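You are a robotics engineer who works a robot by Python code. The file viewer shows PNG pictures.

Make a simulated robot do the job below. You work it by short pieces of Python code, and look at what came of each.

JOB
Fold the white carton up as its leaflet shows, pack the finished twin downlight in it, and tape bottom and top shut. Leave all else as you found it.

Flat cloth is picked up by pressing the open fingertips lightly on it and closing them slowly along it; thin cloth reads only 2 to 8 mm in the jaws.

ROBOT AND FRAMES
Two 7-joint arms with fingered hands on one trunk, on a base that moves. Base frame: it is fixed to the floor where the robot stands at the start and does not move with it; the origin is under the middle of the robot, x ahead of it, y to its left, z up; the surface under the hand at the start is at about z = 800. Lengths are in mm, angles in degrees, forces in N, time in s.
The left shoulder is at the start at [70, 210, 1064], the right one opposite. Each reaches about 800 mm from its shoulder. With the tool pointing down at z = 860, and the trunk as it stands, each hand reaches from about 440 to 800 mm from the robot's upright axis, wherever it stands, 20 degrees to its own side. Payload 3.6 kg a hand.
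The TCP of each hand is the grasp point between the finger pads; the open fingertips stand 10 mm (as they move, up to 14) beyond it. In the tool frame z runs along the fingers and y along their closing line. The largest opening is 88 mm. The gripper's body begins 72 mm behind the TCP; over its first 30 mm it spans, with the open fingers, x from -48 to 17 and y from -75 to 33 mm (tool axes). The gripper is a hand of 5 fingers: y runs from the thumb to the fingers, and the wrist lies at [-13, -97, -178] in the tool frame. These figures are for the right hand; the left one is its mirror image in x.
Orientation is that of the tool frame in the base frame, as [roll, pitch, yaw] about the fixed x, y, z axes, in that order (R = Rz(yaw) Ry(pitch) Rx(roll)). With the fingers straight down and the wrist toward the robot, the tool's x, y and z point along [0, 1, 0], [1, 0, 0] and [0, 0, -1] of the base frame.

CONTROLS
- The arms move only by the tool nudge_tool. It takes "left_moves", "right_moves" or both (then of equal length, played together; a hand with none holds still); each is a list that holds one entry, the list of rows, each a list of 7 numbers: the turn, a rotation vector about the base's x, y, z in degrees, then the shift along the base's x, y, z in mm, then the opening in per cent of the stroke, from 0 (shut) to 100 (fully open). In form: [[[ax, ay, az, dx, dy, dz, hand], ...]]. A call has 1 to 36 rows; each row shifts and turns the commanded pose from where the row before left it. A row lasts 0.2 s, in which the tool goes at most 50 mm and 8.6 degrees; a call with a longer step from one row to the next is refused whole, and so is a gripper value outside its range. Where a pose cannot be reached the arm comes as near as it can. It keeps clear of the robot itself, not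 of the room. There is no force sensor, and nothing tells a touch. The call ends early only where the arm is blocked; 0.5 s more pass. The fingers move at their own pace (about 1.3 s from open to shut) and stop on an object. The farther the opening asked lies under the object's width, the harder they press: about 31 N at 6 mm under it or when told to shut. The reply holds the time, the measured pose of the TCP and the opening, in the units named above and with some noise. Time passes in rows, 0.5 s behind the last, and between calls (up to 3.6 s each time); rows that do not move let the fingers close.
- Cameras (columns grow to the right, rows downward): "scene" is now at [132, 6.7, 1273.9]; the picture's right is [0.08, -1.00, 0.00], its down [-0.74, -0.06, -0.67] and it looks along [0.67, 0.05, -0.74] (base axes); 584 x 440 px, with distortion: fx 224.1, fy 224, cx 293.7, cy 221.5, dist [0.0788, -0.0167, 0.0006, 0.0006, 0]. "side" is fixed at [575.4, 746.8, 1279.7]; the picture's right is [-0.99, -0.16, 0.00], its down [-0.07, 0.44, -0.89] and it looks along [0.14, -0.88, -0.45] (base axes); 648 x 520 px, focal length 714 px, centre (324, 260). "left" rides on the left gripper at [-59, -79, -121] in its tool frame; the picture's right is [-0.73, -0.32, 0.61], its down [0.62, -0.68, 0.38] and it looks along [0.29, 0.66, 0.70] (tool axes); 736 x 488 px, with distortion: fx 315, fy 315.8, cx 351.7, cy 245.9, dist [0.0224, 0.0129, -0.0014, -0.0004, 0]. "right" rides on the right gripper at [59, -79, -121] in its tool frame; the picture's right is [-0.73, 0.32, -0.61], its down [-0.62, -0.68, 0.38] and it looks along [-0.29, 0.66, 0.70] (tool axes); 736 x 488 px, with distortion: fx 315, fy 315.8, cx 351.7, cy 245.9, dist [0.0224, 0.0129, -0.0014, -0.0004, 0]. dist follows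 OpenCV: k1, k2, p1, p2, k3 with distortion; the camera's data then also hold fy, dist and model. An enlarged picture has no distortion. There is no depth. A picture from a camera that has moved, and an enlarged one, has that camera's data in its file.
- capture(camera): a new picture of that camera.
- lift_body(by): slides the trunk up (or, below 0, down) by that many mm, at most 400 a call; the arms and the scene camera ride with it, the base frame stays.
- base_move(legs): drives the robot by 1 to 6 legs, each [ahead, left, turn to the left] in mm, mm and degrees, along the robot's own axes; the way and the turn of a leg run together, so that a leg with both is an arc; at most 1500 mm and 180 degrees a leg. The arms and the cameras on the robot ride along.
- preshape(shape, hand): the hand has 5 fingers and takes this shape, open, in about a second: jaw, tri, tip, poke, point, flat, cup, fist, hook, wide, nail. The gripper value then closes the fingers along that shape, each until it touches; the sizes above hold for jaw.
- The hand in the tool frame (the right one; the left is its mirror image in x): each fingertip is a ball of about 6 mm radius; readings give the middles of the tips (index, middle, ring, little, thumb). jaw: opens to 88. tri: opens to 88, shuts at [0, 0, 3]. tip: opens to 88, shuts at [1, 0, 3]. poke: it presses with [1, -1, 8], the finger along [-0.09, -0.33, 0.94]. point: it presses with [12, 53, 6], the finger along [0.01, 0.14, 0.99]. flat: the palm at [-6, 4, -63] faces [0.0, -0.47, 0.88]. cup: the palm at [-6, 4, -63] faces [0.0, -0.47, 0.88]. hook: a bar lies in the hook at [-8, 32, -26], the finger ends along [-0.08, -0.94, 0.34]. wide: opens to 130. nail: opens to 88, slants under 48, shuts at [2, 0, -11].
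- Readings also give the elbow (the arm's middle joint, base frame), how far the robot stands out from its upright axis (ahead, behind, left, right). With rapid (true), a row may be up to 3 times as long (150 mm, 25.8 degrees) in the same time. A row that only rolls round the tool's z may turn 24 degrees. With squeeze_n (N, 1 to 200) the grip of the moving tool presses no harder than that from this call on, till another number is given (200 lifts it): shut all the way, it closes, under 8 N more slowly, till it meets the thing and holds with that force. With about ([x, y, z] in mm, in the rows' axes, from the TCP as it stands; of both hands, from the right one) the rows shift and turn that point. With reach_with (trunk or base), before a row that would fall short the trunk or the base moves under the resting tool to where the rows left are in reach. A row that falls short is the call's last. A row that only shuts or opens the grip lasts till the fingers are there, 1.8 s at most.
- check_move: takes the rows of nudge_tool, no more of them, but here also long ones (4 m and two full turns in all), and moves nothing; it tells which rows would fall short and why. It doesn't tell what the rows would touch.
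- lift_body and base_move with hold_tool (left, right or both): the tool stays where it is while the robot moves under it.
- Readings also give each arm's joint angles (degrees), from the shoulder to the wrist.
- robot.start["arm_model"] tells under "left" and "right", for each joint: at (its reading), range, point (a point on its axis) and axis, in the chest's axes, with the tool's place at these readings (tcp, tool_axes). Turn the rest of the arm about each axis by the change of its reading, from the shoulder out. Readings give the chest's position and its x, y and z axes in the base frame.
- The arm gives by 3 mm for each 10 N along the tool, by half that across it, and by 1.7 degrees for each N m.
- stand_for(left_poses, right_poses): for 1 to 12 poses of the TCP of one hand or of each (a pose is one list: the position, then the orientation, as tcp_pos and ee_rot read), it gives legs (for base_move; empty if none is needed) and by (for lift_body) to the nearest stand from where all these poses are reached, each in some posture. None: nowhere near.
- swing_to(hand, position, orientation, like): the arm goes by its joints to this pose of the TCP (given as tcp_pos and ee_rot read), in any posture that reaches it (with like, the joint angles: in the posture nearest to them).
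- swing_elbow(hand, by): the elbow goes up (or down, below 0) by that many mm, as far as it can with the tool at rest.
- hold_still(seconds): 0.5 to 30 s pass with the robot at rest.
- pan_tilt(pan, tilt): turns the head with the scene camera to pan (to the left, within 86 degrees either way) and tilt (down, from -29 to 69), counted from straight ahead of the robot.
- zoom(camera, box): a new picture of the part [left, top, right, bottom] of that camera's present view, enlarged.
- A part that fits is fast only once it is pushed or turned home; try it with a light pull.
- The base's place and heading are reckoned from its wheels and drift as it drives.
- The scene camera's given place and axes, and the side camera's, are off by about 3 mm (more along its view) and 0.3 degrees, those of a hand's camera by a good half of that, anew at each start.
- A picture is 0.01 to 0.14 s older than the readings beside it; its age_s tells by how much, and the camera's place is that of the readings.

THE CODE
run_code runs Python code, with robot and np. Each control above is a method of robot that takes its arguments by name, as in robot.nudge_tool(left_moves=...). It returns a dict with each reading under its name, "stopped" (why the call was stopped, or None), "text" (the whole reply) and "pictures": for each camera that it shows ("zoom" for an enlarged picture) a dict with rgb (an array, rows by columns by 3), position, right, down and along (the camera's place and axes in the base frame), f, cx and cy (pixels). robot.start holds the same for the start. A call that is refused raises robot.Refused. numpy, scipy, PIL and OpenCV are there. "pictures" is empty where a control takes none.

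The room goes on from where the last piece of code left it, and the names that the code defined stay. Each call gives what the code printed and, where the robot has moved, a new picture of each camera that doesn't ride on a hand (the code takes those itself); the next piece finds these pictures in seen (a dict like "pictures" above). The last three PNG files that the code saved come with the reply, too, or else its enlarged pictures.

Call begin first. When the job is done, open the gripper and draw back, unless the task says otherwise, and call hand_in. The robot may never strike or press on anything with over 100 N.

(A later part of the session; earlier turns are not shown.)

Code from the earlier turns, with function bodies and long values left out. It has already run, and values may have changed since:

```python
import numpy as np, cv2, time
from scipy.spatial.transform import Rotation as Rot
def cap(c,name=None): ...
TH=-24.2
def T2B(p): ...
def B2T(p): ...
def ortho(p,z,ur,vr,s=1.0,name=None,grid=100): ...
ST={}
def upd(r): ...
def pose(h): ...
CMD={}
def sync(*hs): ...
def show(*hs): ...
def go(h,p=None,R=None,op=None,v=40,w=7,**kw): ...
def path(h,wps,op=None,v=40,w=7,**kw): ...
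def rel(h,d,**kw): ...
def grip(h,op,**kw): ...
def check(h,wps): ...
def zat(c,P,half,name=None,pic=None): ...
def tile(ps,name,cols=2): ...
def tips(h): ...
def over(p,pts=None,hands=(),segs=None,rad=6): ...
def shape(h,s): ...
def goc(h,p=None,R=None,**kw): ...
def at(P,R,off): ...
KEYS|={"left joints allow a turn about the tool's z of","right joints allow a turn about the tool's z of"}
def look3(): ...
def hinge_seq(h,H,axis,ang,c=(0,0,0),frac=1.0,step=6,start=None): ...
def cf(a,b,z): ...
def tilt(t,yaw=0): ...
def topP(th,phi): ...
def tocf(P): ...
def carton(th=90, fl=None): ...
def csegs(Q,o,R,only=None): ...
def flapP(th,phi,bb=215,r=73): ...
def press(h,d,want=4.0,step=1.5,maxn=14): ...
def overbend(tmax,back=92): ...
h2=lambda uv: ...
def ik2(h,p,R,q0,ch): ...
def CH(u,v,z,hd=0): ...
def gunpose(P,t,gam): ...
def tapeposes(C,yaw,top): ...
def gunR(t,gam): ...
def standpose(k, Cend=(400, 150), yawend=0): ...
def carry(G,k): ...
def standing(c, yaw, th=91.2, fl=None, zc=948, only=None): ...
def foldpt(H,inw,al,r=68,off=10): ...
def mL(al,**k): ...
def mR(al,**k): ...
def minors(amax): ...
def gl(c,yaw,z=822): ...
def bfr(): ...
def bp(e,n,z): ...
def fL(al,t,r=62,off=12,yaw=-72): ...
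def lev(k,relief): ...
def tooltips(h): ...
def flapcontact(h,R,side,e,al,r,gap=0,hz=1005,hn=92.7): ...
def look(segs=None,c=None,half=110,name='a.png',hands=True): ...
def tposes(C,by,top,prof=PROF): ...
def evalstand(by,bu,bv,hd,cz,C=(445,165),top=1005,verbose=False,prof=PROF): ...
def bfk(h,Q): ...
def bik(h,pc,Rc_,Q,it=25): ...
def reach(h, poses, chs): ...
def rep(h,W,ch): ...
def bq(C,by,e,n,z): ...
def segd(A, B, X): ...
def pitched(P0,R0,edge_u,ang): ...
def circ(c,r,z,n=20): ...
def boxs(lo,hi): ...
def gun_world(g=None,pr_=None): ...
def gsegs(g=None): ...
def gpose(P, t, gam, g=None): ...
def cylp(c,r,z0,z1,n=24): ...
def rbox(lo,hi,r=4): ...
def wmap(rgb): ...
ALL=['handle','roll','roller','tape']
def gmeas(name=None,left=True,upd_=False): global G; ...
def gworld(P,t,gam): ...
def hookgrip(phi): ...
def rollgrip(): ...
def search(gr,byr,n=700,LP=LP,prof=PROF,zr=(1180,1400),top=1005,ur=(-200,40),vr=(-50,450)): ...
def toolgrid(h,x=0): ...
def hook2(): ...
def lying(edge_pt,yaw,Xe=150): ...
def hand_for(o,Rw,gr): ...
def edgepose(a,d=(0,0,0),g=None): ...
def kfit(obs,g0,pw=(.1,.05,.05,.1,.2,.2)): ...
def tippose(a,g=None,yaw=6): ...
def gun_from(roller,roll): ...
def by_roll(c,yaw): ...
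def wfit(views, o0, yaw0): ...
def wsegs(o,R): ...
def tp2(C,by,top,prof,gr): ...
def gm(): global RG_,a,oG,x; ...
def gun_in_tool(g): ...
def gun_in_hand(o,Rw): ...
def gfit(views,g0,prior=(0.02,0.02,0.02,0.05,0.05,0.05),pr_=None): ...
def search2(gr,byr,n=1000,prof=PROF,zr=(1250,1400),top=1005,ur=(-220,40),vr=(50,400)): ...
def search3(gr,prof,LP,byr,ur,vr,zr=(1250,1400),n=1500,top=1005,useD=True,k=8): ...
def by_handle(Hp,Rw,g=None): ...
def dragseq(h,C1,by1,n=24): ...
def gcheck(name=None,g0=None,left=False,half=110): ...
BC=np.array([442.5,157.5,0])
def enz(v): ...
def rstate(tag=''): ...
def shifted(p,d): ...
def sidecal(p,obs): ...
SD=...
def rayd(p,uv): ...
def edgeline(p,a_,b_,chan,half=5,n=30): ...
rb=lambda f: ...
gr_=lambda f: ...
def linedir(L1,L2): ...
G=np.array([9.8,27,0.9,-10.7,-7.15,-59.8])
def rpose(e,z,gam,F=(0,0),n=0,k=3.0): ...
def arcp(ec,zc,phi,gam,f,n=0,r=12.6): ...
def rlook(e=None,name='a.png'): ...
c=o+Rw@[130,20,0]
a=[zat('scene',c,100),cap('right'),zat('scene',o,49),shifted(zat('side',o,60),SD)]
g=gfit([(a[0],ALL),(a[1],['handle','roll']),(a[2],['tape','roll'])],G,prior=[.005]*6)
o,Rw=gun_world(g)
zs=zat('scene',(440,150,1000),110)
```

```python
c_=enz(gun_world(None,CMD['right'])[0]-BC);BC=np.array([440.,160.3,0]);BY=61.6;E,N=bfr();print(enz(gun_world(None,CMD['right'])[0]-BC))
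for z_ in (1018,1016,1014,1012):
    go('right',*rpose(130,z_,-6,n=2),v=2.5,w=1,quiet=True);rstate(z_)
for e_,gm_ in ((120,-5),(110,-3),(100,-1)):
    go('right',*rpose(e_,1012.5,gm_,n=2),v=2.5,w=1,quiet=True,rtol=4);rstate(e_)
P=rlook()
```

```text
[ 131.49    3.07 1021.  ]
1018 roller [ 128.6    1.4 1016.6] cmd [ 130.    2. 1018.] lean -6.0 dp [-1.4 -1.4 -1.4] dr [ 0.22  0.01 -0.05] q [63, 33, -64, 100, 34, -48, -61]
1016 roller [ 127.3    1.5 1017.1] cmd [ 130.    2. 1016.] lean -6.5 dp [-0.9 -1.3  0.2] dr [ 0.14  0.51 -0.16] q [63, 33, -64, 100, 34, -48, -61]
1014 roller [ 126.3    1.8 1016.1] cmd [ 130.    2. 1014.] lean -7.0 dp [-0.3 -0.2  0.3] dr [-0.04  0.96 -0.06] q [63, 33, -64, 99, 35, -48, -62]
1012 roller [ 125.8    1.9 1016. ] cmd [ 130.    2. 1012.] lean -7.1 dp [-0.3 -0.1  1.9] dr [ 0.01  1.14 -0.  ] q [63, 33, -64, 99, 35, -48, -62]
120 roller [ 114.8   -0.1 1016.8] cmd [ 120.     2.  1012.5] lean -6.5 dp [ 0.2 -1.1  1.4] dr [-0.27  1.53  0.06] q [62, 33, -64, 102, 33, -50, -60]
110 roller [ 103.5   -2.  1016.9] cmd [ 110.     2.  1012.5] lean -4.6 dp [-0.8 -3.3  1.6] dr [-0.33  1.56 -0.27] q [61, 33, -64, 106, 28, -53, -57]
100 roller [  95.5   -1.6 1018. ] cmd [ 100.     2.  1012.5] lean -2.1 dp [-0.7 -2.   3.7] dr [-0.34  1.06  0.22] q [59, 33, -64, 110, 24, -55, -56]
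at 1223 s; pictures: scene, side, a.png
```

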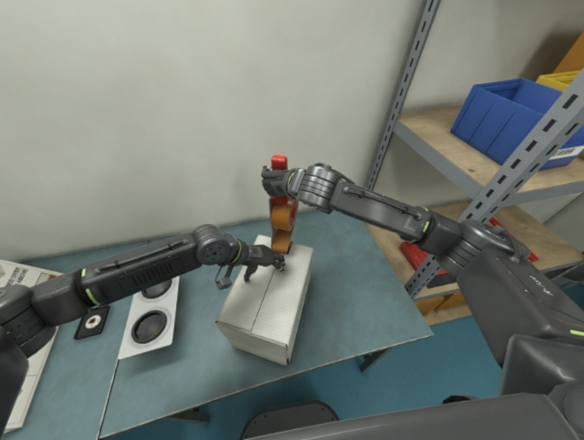

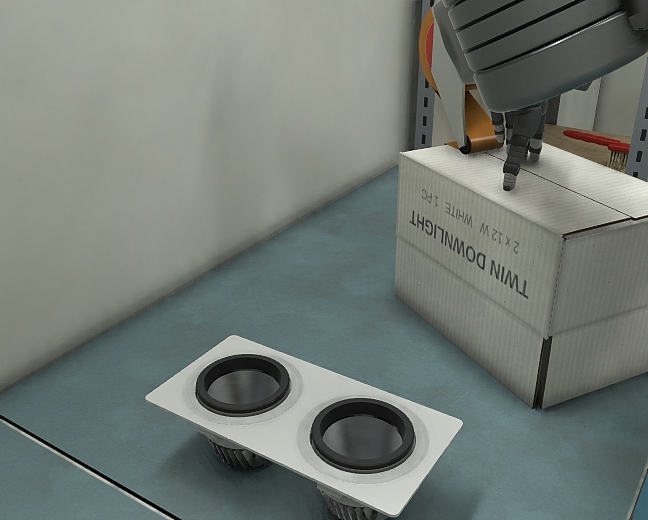

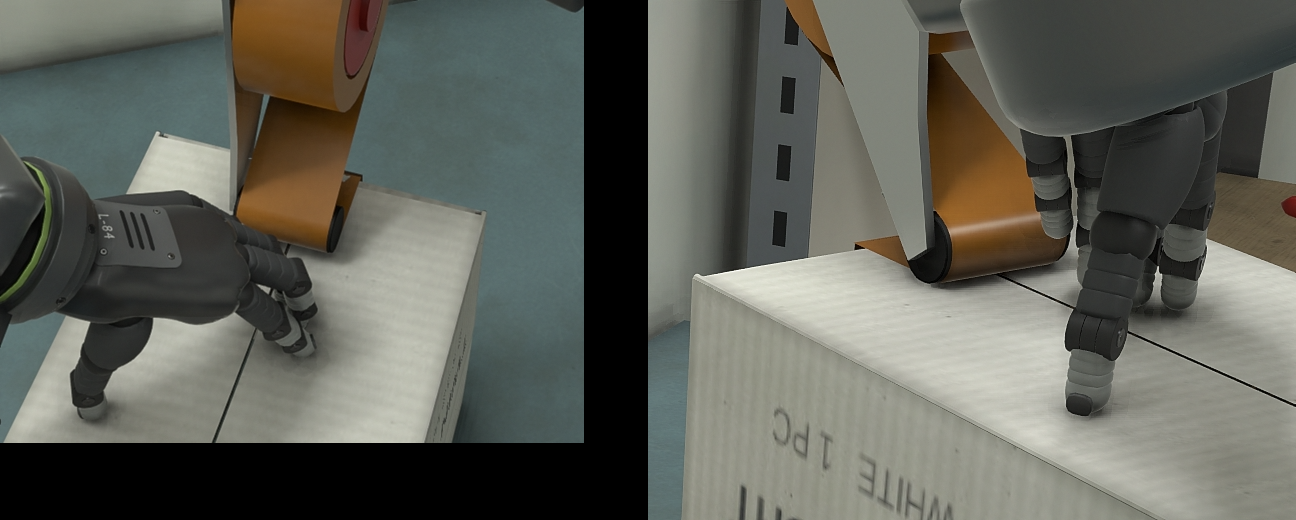

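```python
rel('left',(0,0,12),v=3,quiet=True);go('left',CMD['left'][0]+[0,0,35]-E*15+N*10,v=8,quiet=True)
Rf=tilt(8,BY-132);MT=np.array([8,88,-17.])
go('left',bp(-90,110,1075),Rf,v=15,w=4,quiet=True)
shape('left','flat');grip('left',50,quiet=True);sync('left');print(ST['left_fingertips'])
pf=at(bp(-45,70,1012),Rf,MT)
r=check('left',[(pf+[0,0,25],Rf),(pf,Rf)]);rep('left',[(pf,Rf)],CH(-214,277,1375,-5))
goc('left',pf+[0,0,22],Rf,v=12);T_=tips('left')-BC;print(np.c_[T_@E,T_@N,T_[:,2]])
rstate();P=rlook(40)
```

```text
[[-9.6, 81.6, -21.1], [8.7, 85.3, -12.4], [28.1, 81.6, -19.8], [45.4, 64.7, -30.1], [-34.2, 48.0, -39.2]]
left every row is in reach
left fingertips at the last pose, as now bent (base frame): [[476.0, 52.0, 1013.0], [495.0, 45.0, 1004.0], [514.0, 48.0, 1012.0], [534.0, 65.0, 1020.0], [455.0, 89.0, 1026.0]]
[398. 320. 983.] 28 [  70.   28. -100.   59.  129.  -32.  -64.] wr [ 369.  438. 1146.] el [ 146.  577. 1274.]
left: p=[ 397.04  321.4  1004.8 ] z=[  5. -13. -99.] y=[ 33. -93.  14.] op=0.0 elb=[ 211.  658. 1284.] q=[ 45.  71. -81. 121.  76. -26. -23.] dp=[-0.69  0.94 -0.12] dr=[-0.06 -0.13 -0.2 ]
  chest [   7.97  185.47 1368.9 ] t 1241.5
[[ -63.25   61.86 1037.17]
 [ -47.33   72.14 1029.11]
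 [ -37.79   89.67 1035.95]
 [ -39.65  114.69 1043.8 ]
 [-106.33   67.68 1050.31]]
 roller [  94.4   -1.  1017. ] cmd [ 100.     2.  1012.5] lean -2.6 dp [ 0.1 -0.9  1.9] dr [-0.47  1.59  0.3 ] q [59, 33, -64, 110, 24, -55, -56]
at 1241 s; pictures: scene, side, a.png
```

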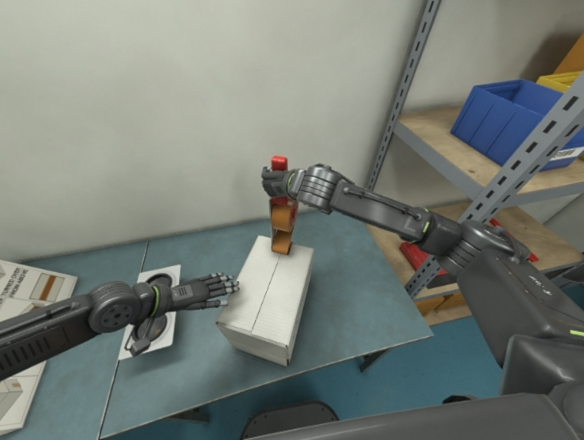

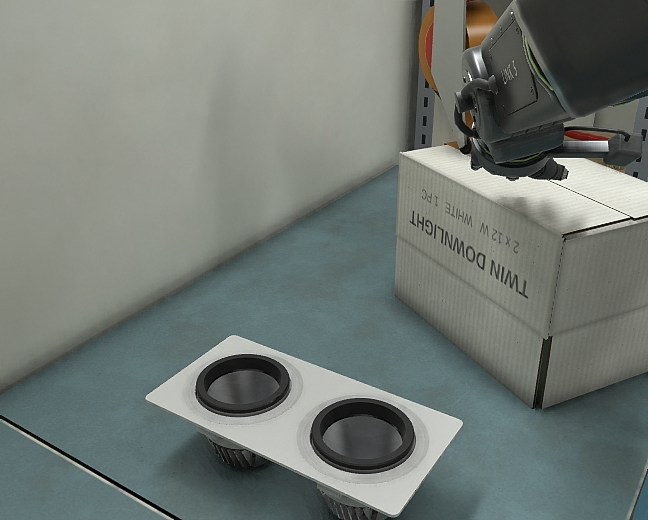

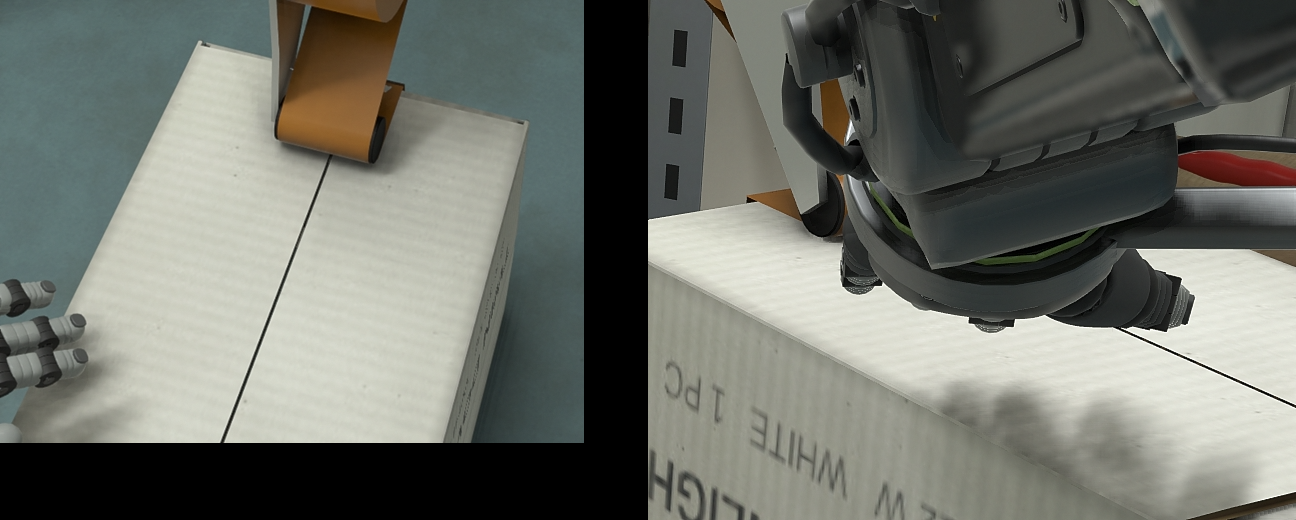

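```python
rel('left',-N*6+[0,0,-14],v=4,quiet=True);press('left',(0,0,-1),want=3.0,step=1.5)
T_=tips('left')-BC;print(np.c_[T_@E,T_@N,T_[:,2]]);show('left')
W=[rpose(e_,1012.5,gm_,n=2) for e_,gm_ in ((80,0),(60,0),(40,0))]
r=check('right',W)
for w_ in W:
    go('right',*w_,v=3,w=1,quiet=True,rtol=4);rstate()
P=rlook(60)
```

```text
press left [395.19 315.53 976.9 ] 3.2 steps 10
[[ -62.24   56.04 1009.93]
 [ -43.27   63.98 1008.29]
 [ -36.82   83.89 1008.78]
 [ -38.78  108.94 1016.49]
 [-105.42   61.85 1022.72]]
left: p=[395.19 315.53 976.9 ] z=[  5. -14. -99.] y=[ 33. -93.  15.] op=0.0 elb=[ 216.  652. 1272.] q=[ 44.  68. -84. 118.  73. -22. -23.] dp=[0.31 0.34 0.98] dr=[-0.5  -0.39 -0.1 ]
  chest [   7.11  186.17 1370.8 ] t 1249.6
right every row is in reach
right fingertips at the last pose, as now bent (base frame): [[515.0, -99.0, 1227.0], [520.0, -95.0, 1238.0], [520.0, -93.0, 1252.0], [527.0, -79.0, 1261.0], [537.0, -123.0, 1202.0]]
 roller [  75.3   -1.6 1018.5] cmd [  80.     2.  1012.5] lean -1.4 dp [ 0.4 -1.9  3.7] dr [-0.51  1.39 -0.11] q [58, 33, -64, 115, 20, -59, -53]
 roller [  55.1   -2.4 1017.9] cmd [  60.     2.  1012.5] lean -1.5 dp [ 0.6 -2.8  3. ] dr [-0.5   1.48 -0.14] q [57, 32, -64, 118, 18, -62, -52]
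 roller [  37.3   -0.2 1017.2] cmd [  40.     2.  1012.5] lean -1.1 dp [ 1.5 -0.8  2.8] dr [-0.44  1.15 -0.06] q [56, 31, -65, 122, 16, -66, -50]
at 1256 s; pictures: scene, side, a.png
```

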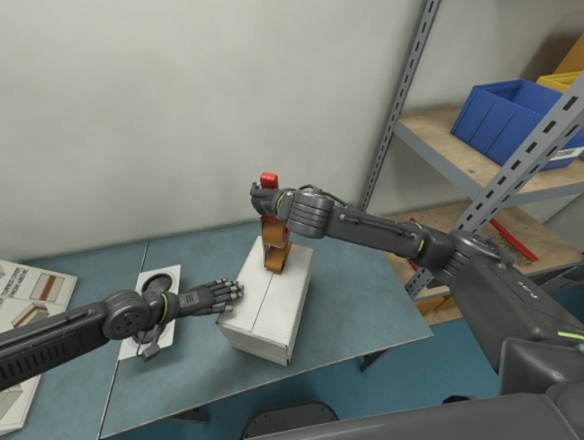

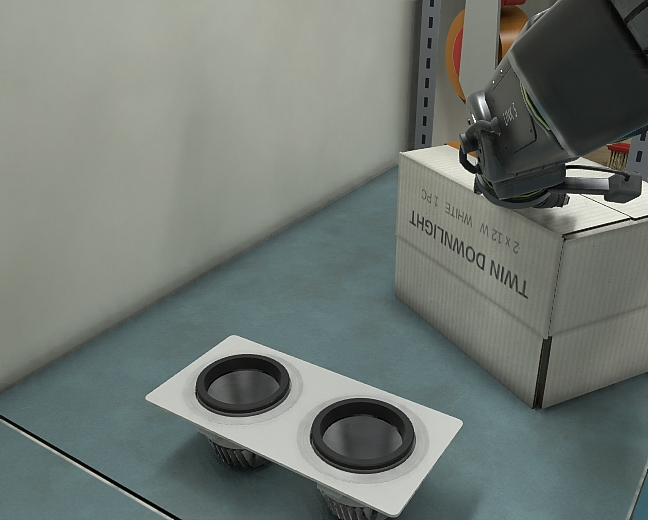

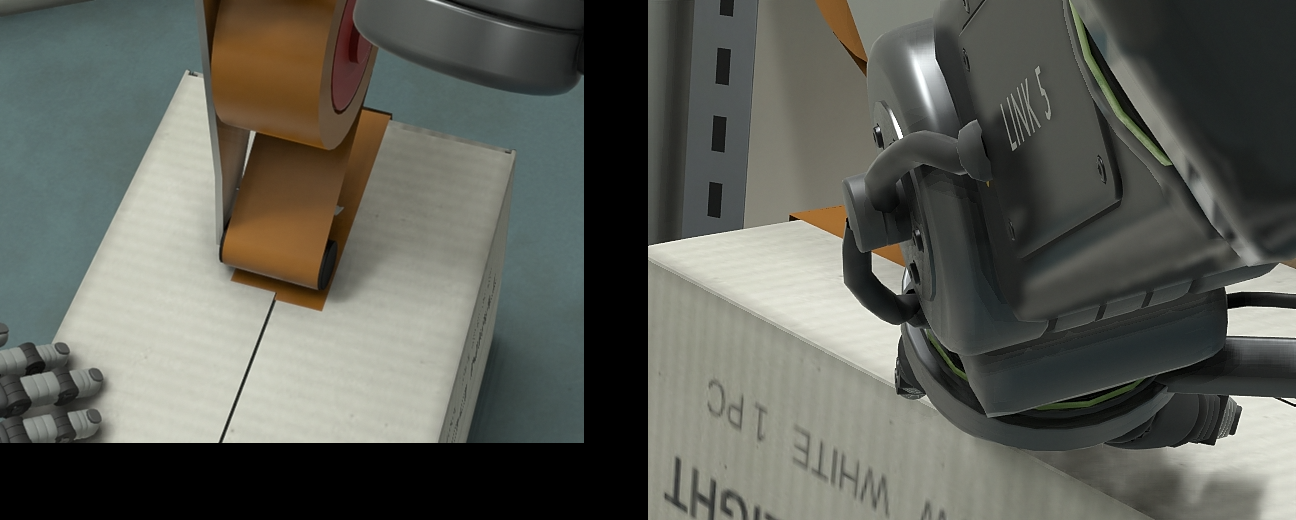

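```python
go('right',*rpose(38,1021,0,n=0),v=3,quiet=True);rstate()
def base_hold(u,v):
    x,y,a=ST['robot x, y, heading'];d=T2B([u,v,0])[:2]-np.array([x,y]);c,s=np.cos(np.radians(a)),np.sin(np.radians(a))
    r=upd(robot.base_move(legs=[[float(c*d[0]+s*d[1]),float(-s*d[0]+c*d[1]),0]],hold_tool='both'));x,y,a=ST['robot x, y, heading']
    print('base',B2T([x,y,0]),a-TH,r['stopped'],{k:r[k] for k in r if k not in KEYS});return r
r=base_hold(-105,230);rstate();show('left')
if not r['stopped']: r=base_hold(-210,272);rstate();show('left')
upd(robot.pan_tilt(pan=-8,tilt=40))
zs=zat('scene',(440,150,1000),70);tile([ortho(zs,1004,(250,650),(-50,350),2,grid=50),zs],'a.png',2)
```

```text
roller [  37.3   -1.1 1021. ] cmd [  38.    0. 1021.] lean -0.0 dp [-0.6 -0.9 -0.1] dr [-0.12  0.02 -0.19] q [56, 32, -65, 123, 14, -66, -50]
base [-110.92  227.53    0.  ] -5.100000000000001 None {}
 roller [  35.1   -3.6 1022.2] cmd [  38.    0. 1021.] lean 0.0 dp [-3.  -3.3  1.2] dr [-0.12 -0.03 -0.08] q [62, 32, -64, 100, 27, -48, -62]
left: p=[392.7  313.75 977.8 ] z=[  6. -15. -99.] y=[ 33. -93.  16.] op=0.0 elb=[ 175.  636. 1239.] q=[ 52.  51. -81.  96.  90. -30. -36.] dp=[-2.18 -1.43  1.88] dr=[-1.19 -0.53 -0.2 ]
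  chest [-103.55  230.4  1370.4 ] t 1261.4
base [-209.88  276.24    0.  ] -4.699999999999999 None {}
 roller [  36.1   -1.7 1020.7] cmd [  38.    0. 1021.] lean 0.1 dp [-2.2 -1.2 -0.3] dr [-0.12 -0.07  0.03] q [72, 25, -68, 70, 48, -31, -82]
left: p=[390.94 316.69 976.7 ] z=[  6. -16. -99.] y=[ 33. -93.  17.] op=0.0 elb=[ 123.  596. 1224.] q=[ 56.  31. -74.  67. 100. -39. -52.] dp=[-3.94  1.5   0.78] dr=[-1.44 -0.72 -0.2 ]
  chest [-201.69  276.31 1370.2 ] t 1265.0
at 1266 s; pictures: scene, side, a.png
```

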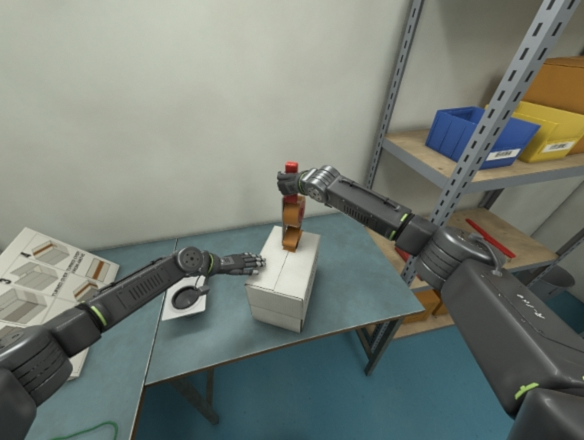

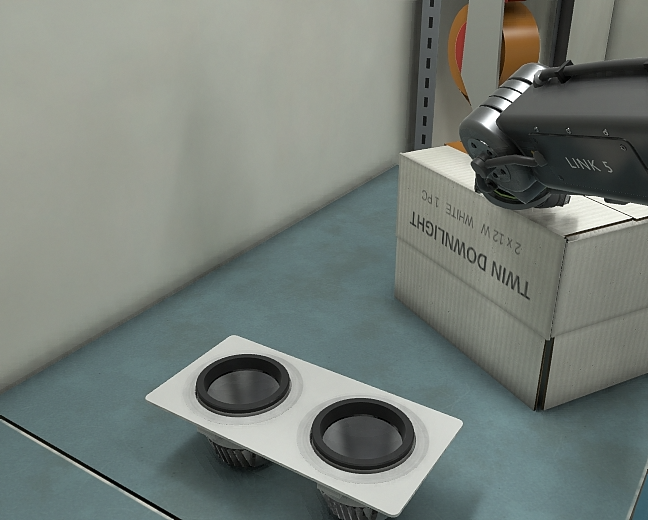

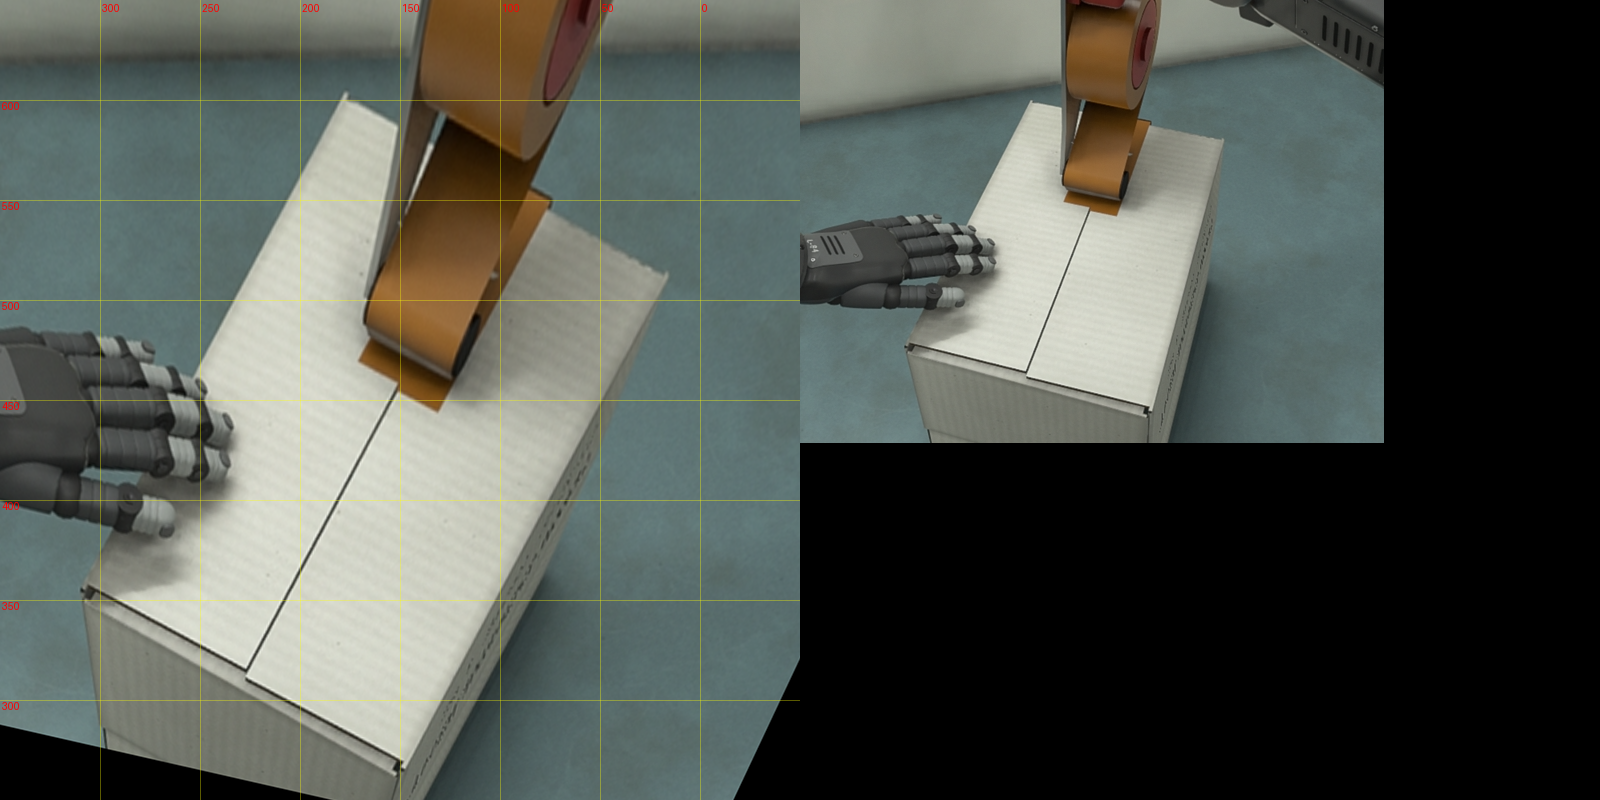

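```python
BC=np.array([434.8,162.8,0]);BY=62.3;E,N=bfr();sync('right')
rel('left',(0,0,14),v=4,quiet=True,rtol=5);sync('left');go('left',at(bp(-45,62,1020),Rf,MT),Rf,v=4,quiet=True)
def drn(h): return np.linalg.norm(Rot.from_matrix(pose(h)[1]@CMD[h][1].T).as_rotvec(degrees=True))
for k in range(16):
    rel('left',(0,0,-2),v=3,quiet=True)
    if drn('left')>1.4: break
show('left');T_=tips('left')-BC;print(np.c_[T_@E,T_@N,T_[:,2]]);rstate()
W=[rpose(e_,z_,gm_,n=1.5) for e_,z_,gm_ in ((42,1013,0),(10,1013,5),(-25,1013.5,12),(-60,1013.5,22),(-95,1013.5,33),(-130,1013,44))]
r=check('right',W+[rpose(-153,1004,52),rpose(-150,945,54),rpose(-185,930,30)])
if 'every row is in reach' in r['text']:
    for w_ in W[:4]:
        go('right',*w_,v=3,w=1,quiet=True,rtol=4);rstate()
P=rlook(-30)
```

```text
left: p=[387.98 314.48 974.7 ] z=[  6. -15. -99.] y=[ 33. -93.  16.] op=0.0 elb=[ 121.  596. 1220.] q=[ 55.  31. -74.  67.  99. -39. -51.] dp=[ 0.18 -1.31  3.78] dr=[-1.19 -0.84 -0.2 ]
  chest [-203.43  275.3  1370.4 ] t 1275.1
[[ -62.21   52.87 1008.78]
 [ -43.45   59.9  1006.84]
 [ -36.24   79.13 1006.99]
 [ -38.09  105.48 1015.28]
 [-105.46   59.37 1020.97]]
 roller [  40.2   -2.7 1021.5] cmd [  41.9   -2.1 1020.6] lean 0.0 dp [-1.6 -0.9  0.9] dr [ 0.1   0.04 -0.01] q [72, 25, -68, 69, 48, -31, -82]
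right every row is in reach
right fingertips at the last pose, as now bent (base frame): [[303.0, 173.0, 1138.0], [304.0, 181.0, 1147.0], [300.0, 187.0, 1158.0], [304.0, 205.0, 1163.0], [331.0, 143.0, 1132.0]]
 roller [  36.9    0.1 1017.2] cmd [  42.     1.5 1013. ] lean -0.4 dp [-3.6 -1.   3.5] dr [-0.19  0.39 -0.18] q [72, 24, -69, 68, 51, -30, -84]
 roller [   5.3    1.2 1017.7] cmd [  10.     1.5 1013. ] lean 4.2 dp [-1.9  1.   3.7] dr [-0.34  0.76  0.02] q [65, 28, -65, 84, 31, -37, -71]
 roller [ -27.9   -0.9 1016.6] cmd [ -25.     1.5 1013.5] lean 11.5 dp [-1.2 -1.4  2.7] dr [-0.23  0.48  0.26] q [58, 29, -62, 100, 13, -45, -64]
 roller [ -57.8    0.  1015.3] cmd [ -60.     1.5 1013.5] lean 22.2 dp [ 1.2 -1.3  1.8] dr [-0.04 -0.22  0.28] q [49, 28, -63, 113, -8, -53, -61]
at 1291 s; pictures: scene, side, a.png
```

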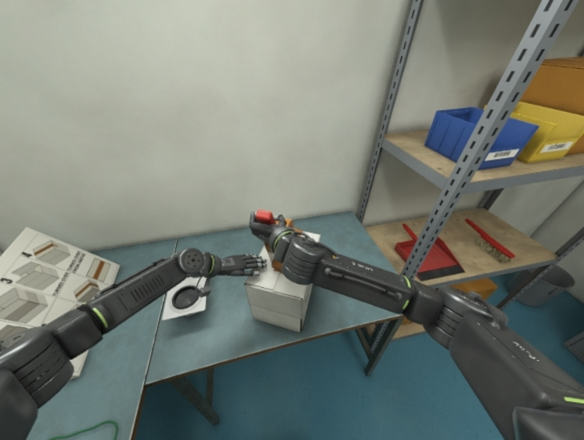

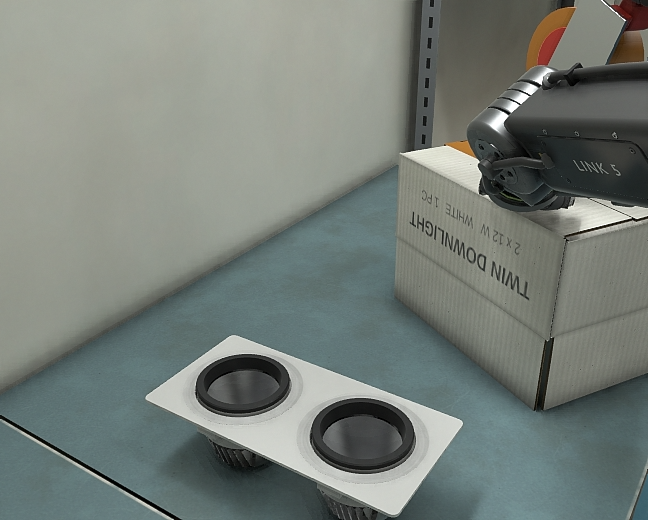

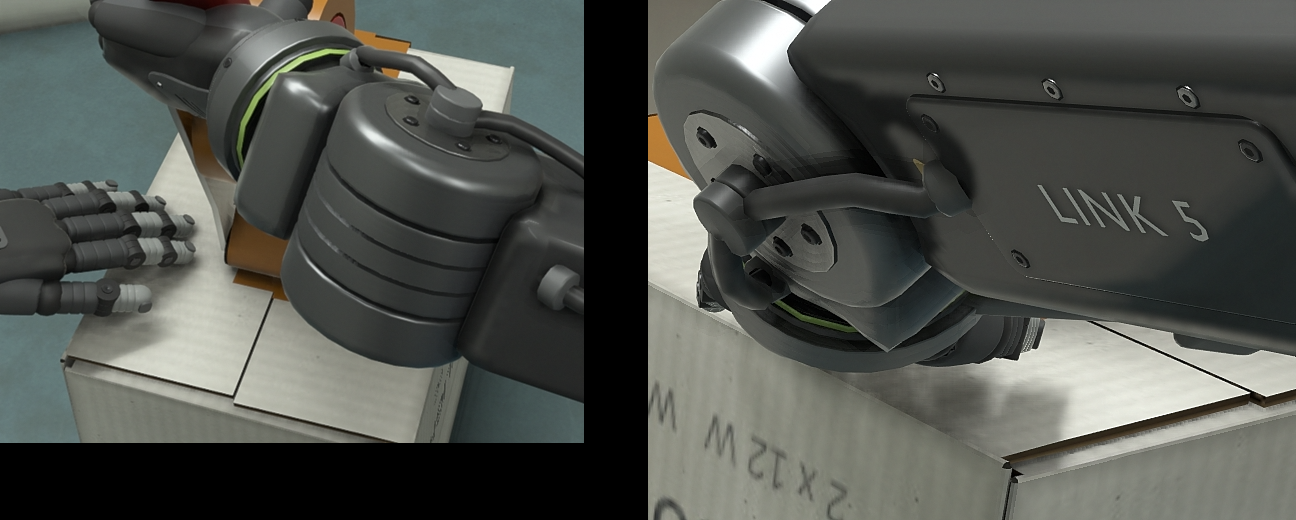

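```python
for e_,z_,gm_ in ((-80,1012.5,29),(-100,1012,36),(-120,1011,43),(-136,1010,48)):
    go('right',*rpose(e_,z_,gm_,n=1.5),v=3,w=1,quiet=True,rtol=4);rstate()
def rlook2(name='a.png'):
    o,Rw=gun_world();P=[zat('scene',o,60),zat('side',o,90),cap('left'),zat('left',o,130)];tile(P,name,2);return P
P=rlook2();show('left')
```

```text
roller [ -78.     1.1 1014. ] cmd [ -80.     1.5 1012.5] lean 29.4 dp [ 0.3 -0.5  1.3] dr [-0.04 -0.4   0.37] q [44, 26, -66, 119, -21, -57, -61]
 roller [ -96.3    2.3 1013.9] cmd [-100.     1.5 1012. ] lean 36.5 dp [1.6 0.6 1.3] dr [-0.05 -0.54  0.3 ] q [38, 24, -71, 122, -35, -59, -62]
 roller [-117.9    4.4 1013.7] cmd [-120.     1.5 1011. ] lean 43.5 dp [0.1 1.2 2. ] dr [ 0.26 -0.5   0.47] q [34, 22, -76, 122, -49, -61, -62]
 roller [-132.6    1.6 1012.4] cmd [-136.     1.5 1010. ] lean 48.8 dp [ 0.6 -1.2  1.1] dr [ 0.25 -0.79  0.24] q [30, 21, -80, 121, -60, -62, -62]
left: p=[387.14 314.65 976.1 ] z=[  6. -16. -99.] y=[ 33. -93.  17.] op=0.0 elb=[ 124.  595. 1221.] q=[ 55.  31. -74.  67.  99. -39. -51.] dp=[-0.66 -1.15  5.18] dr=[-1.41 -0.82  0.1 ]
  chest [-206.53  276.1  1370.6 ] t 1304.5
at 1305 s; pictures: scene, side, a.png
```

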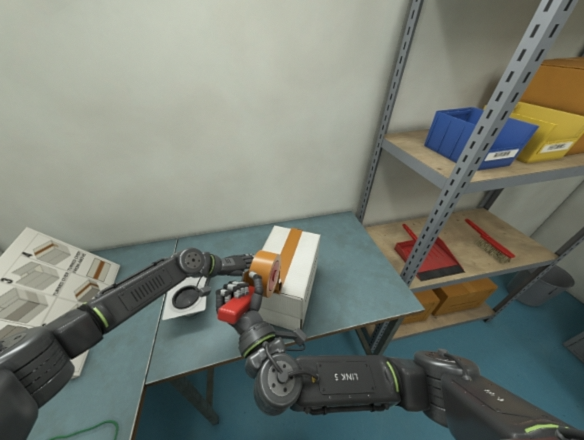

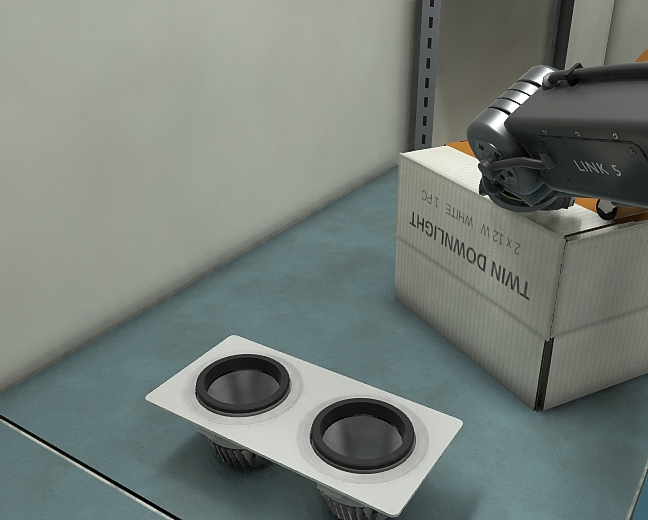

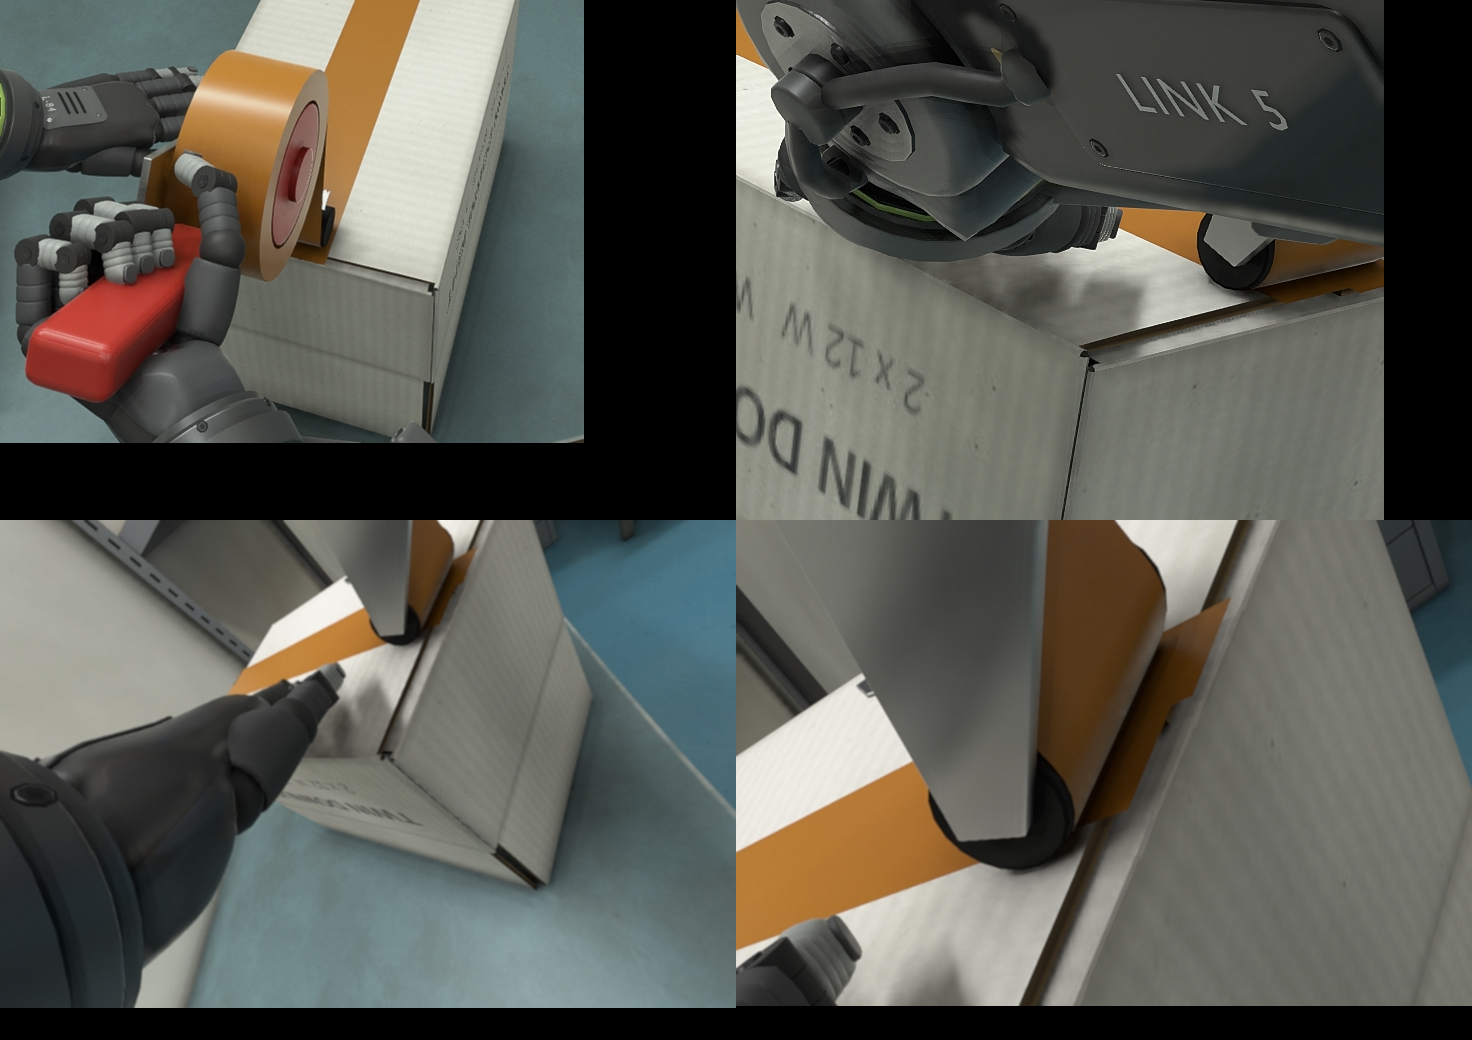

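```python
import inspect
rstate(); rlook2()
```

```text
 roller [-132.6    1.6 1012.4] cmd [-136.     1.5 1010. ] lean 48.8 dp [ 0.6 -1.2  1.1] dr [ 0.25 -0.79  0.24] q [30, 21, -80, 121, -60, -62, -62]
at 1305 s; pictures: a.png
```

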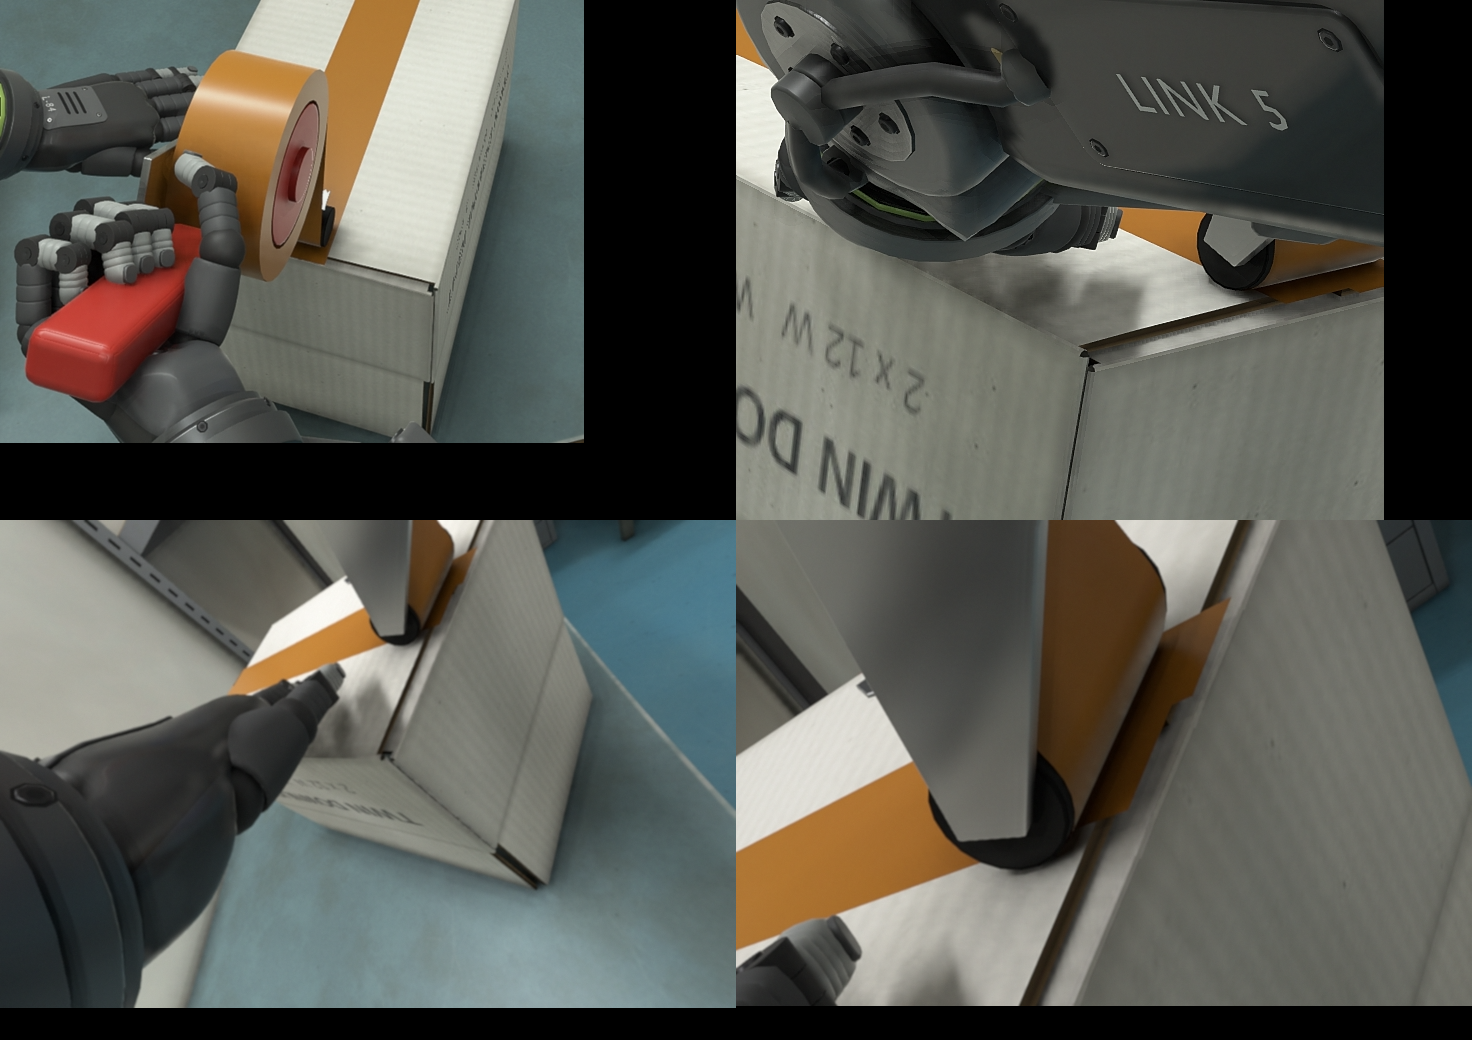

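```python
W=[rpose(-143,1010,50,n=1.5),rpose(-149,1007.5,51,n=1.5),rpose(-153,1002,52,n=1.5)]
path('right',W,v=3,w=2,quiet=True);rstate('corner')
path('right',[rpose(-153.5,994,52,n=1.5),rpose(-153,986,52,n=1.5)],v=3,w=2,quiet=True);rstate('wall');show('left');P=rlook2()
```

```text
corner roller [-148.1    4.  1010.5] cmd [-153.     1.5 1002. ] lean 53.6 dp [-0.8  1.8  5.1] dr [-0.04 -1.65  0.42] q [28, 19, -84, 119, -69, -63, -61]
STOP/NOTE: None [] {}
right: p=[ 208.8   307.74 1191.  ] z=[71. -6. 70.] y=[ 55.  67. -50.] op=0.0 elb=[ -20.  -28. 1110.] q=[ 28.  19. -85. 116. -73. -62. -59.] dp=[ 0.31  2.53 11.42] dr=[-2.33 -3.59  0.23]
  chest [-206.83  276.52 1372.1 ] t 1309.5
Traceback (most recent call last):
  File "code199", line 3, in <module>
    path('right',[rpose(-153.5,994,52,n=1.5),rpose(-153,986,52,n=1.5)],v=3,w=2,quiet=True);rstate('wall');show('left');P=rlook2()
    ~~~~^^^^^^^^^^^^^^^^^^^^^^^^^^^^^^^^^^^^^^^^^^^^^^^^^^^^^^^^^^^^^^^^^^^^^^^^^^^^^^^^^^
  File "code8", line 37, in path
    return play({h:mkseq(h,wps,v,w)},None if op is None else {h:op},**kw)
  File "code25", line 17, in play
    sync(*seqs);raise RuntimeError('stopped or off course')
                ^^^^^^^^^^^^^^^^^^^^^^^^^^^^^^^^^^^^^^^^^^^
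RuntimeError: stopped or off course
at 1310 s; pictures: scene, side
```

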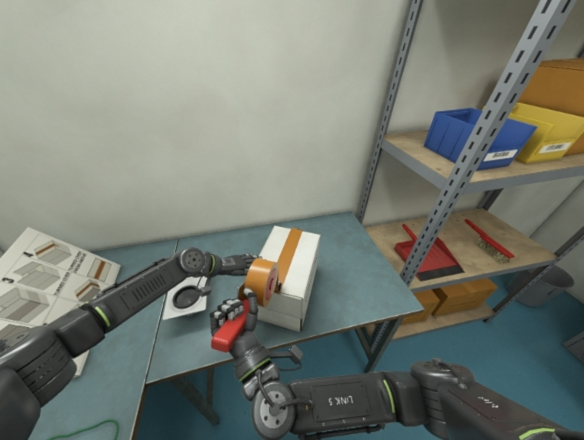

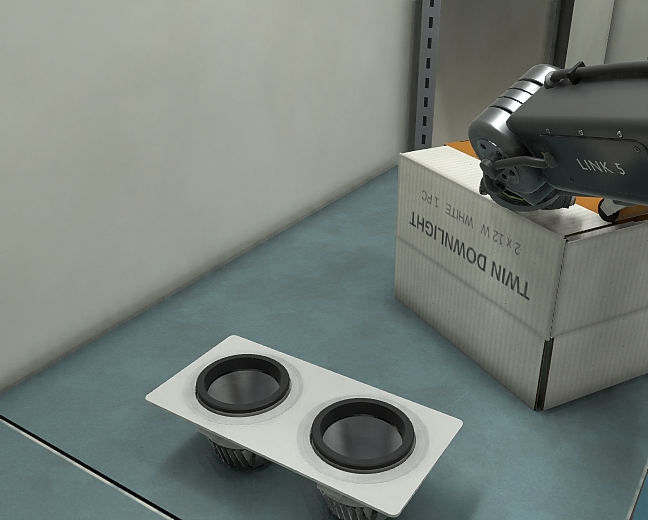

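```python
CMD['right']=rpose(-153,986,52,n=1.5);rstate('before')
path('right',[rpose(-152,1005,52,n=1.5)],v=6,w=2,quiet=True,tol=14,rtol=5);rstate('eased');show('left');P=rlook2()
```

```text
before roller [-139.8    3.1 1006.5] cmd [-153.     1.5  986. ] lean 56.3 dp [-0.9  2.4 11.4] dr [-0.39 -4.26  0.23] q [28, 19, -85, 116, -73, -62, -59]
eased roller [-146.     2.6 1009.2] cmd [-152.     1.5 1005. ] lean 53.6 dp [0.5 0.5 0.9] dr [-0.11 -1.6   0.47] q [28, 19, -84, 119, -69, -62, -61]
left: p=[387.73 314.8  976.3 ] z=[  6. -16. -99.] y=[ 33. -93.  17.] op=0.0 elb=[ 124.  593. 1217.] q=[ 55.  31. -74.  67.  99. -39. -52.] dp=[-0.07 -0.99  5.38] dr=[-1.5  -0.85  0.1 ]
  chest [-205.48  275.48 1372.7 ] t 1310.8
at 1311 s; pictures: scene, side, a.png
```

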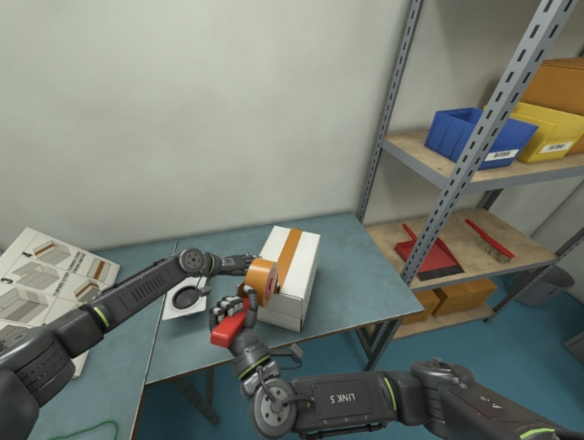

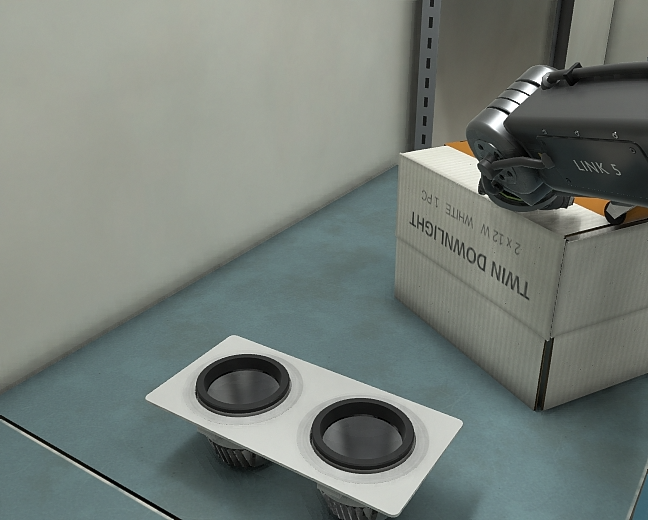

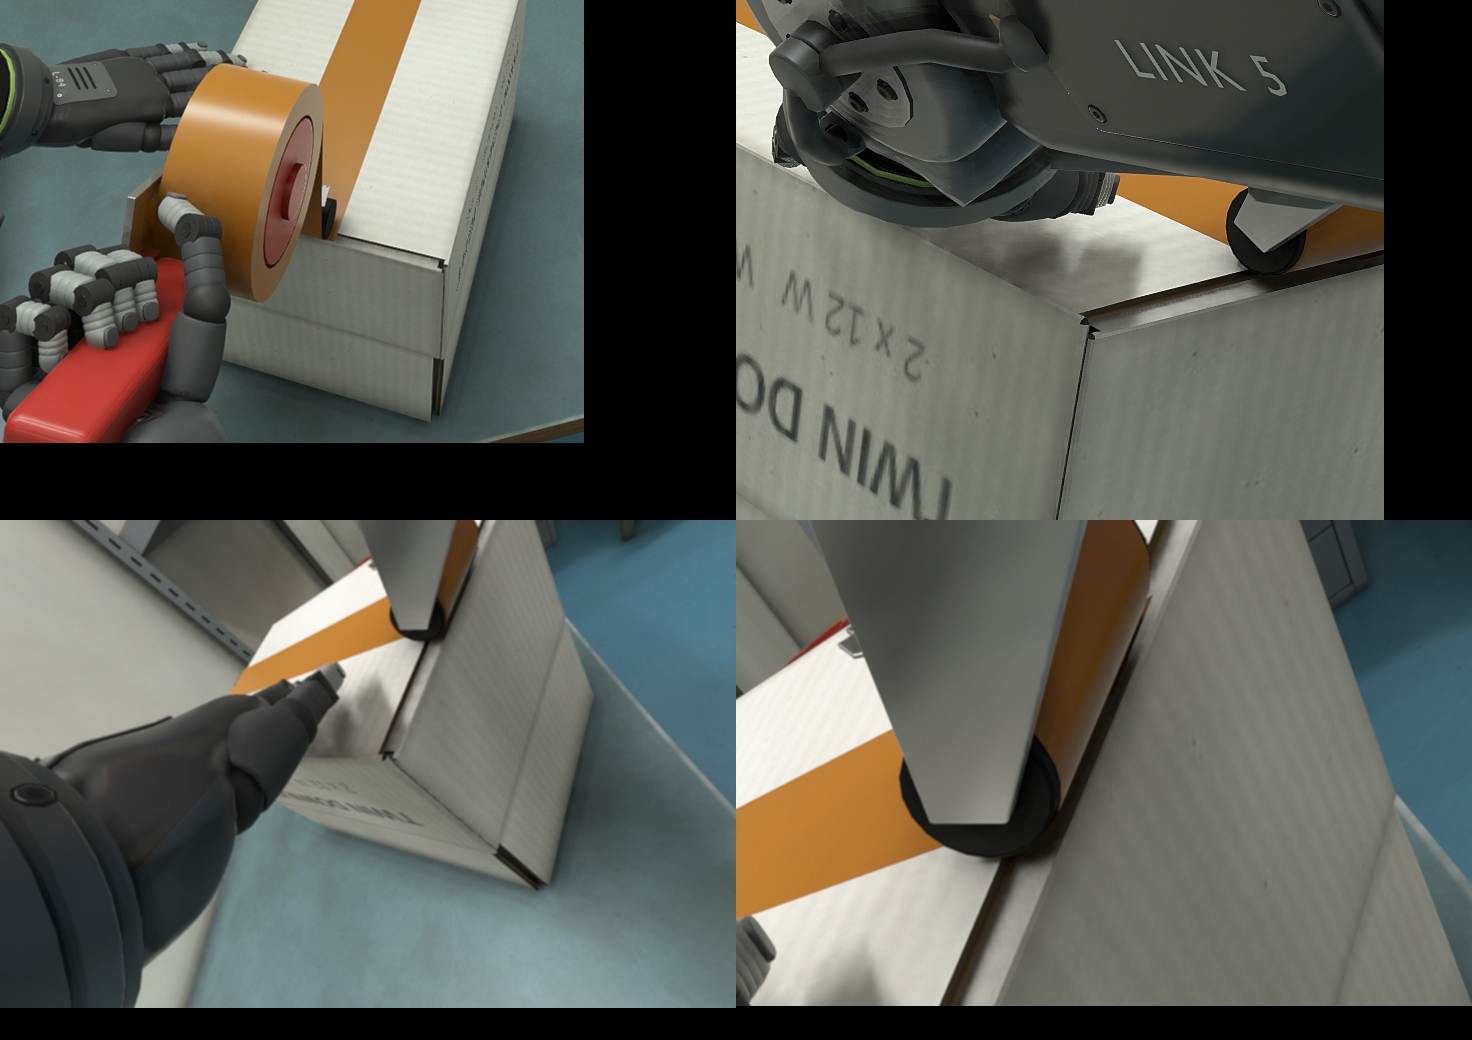

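```python
for e,z in [(-159,1005),(-165,1003),(-169,999)]:
    path('right',[rpose(e,z,52,n=1.5)],v=3,w=2,quiet=True,tol=14,rtol=5);rstate()
P=rlook2()
```

```text
roller [-158.9    4.8 1004.4] cmd [-159.     1.5 1005. ] lean 51.7 dp [0.9 1.4 0. ] dr [0.31 0.27 0.42] q [27, 19, -84, 119, -69, -63, -61]
 roller [-165.7    4.2 1002.5] cmd [-165.     1.5 1003. ] lean 51.7 dp [0.1 0.8 0.1] dr [0.31 0.27 0.42] q [26, 18, -85, 119, -70, -64, -62]
 roller [-168.4    3.8  998.4] cmd [-169.     1.5  999. ] lean 51.7 dp [1.4 0.4 0. ] dr [0.31 0.27 0.42] q [26, 18, -85, 119, -71, -64, -61]
at 1314 s; pictures: scene, side, a.png
```

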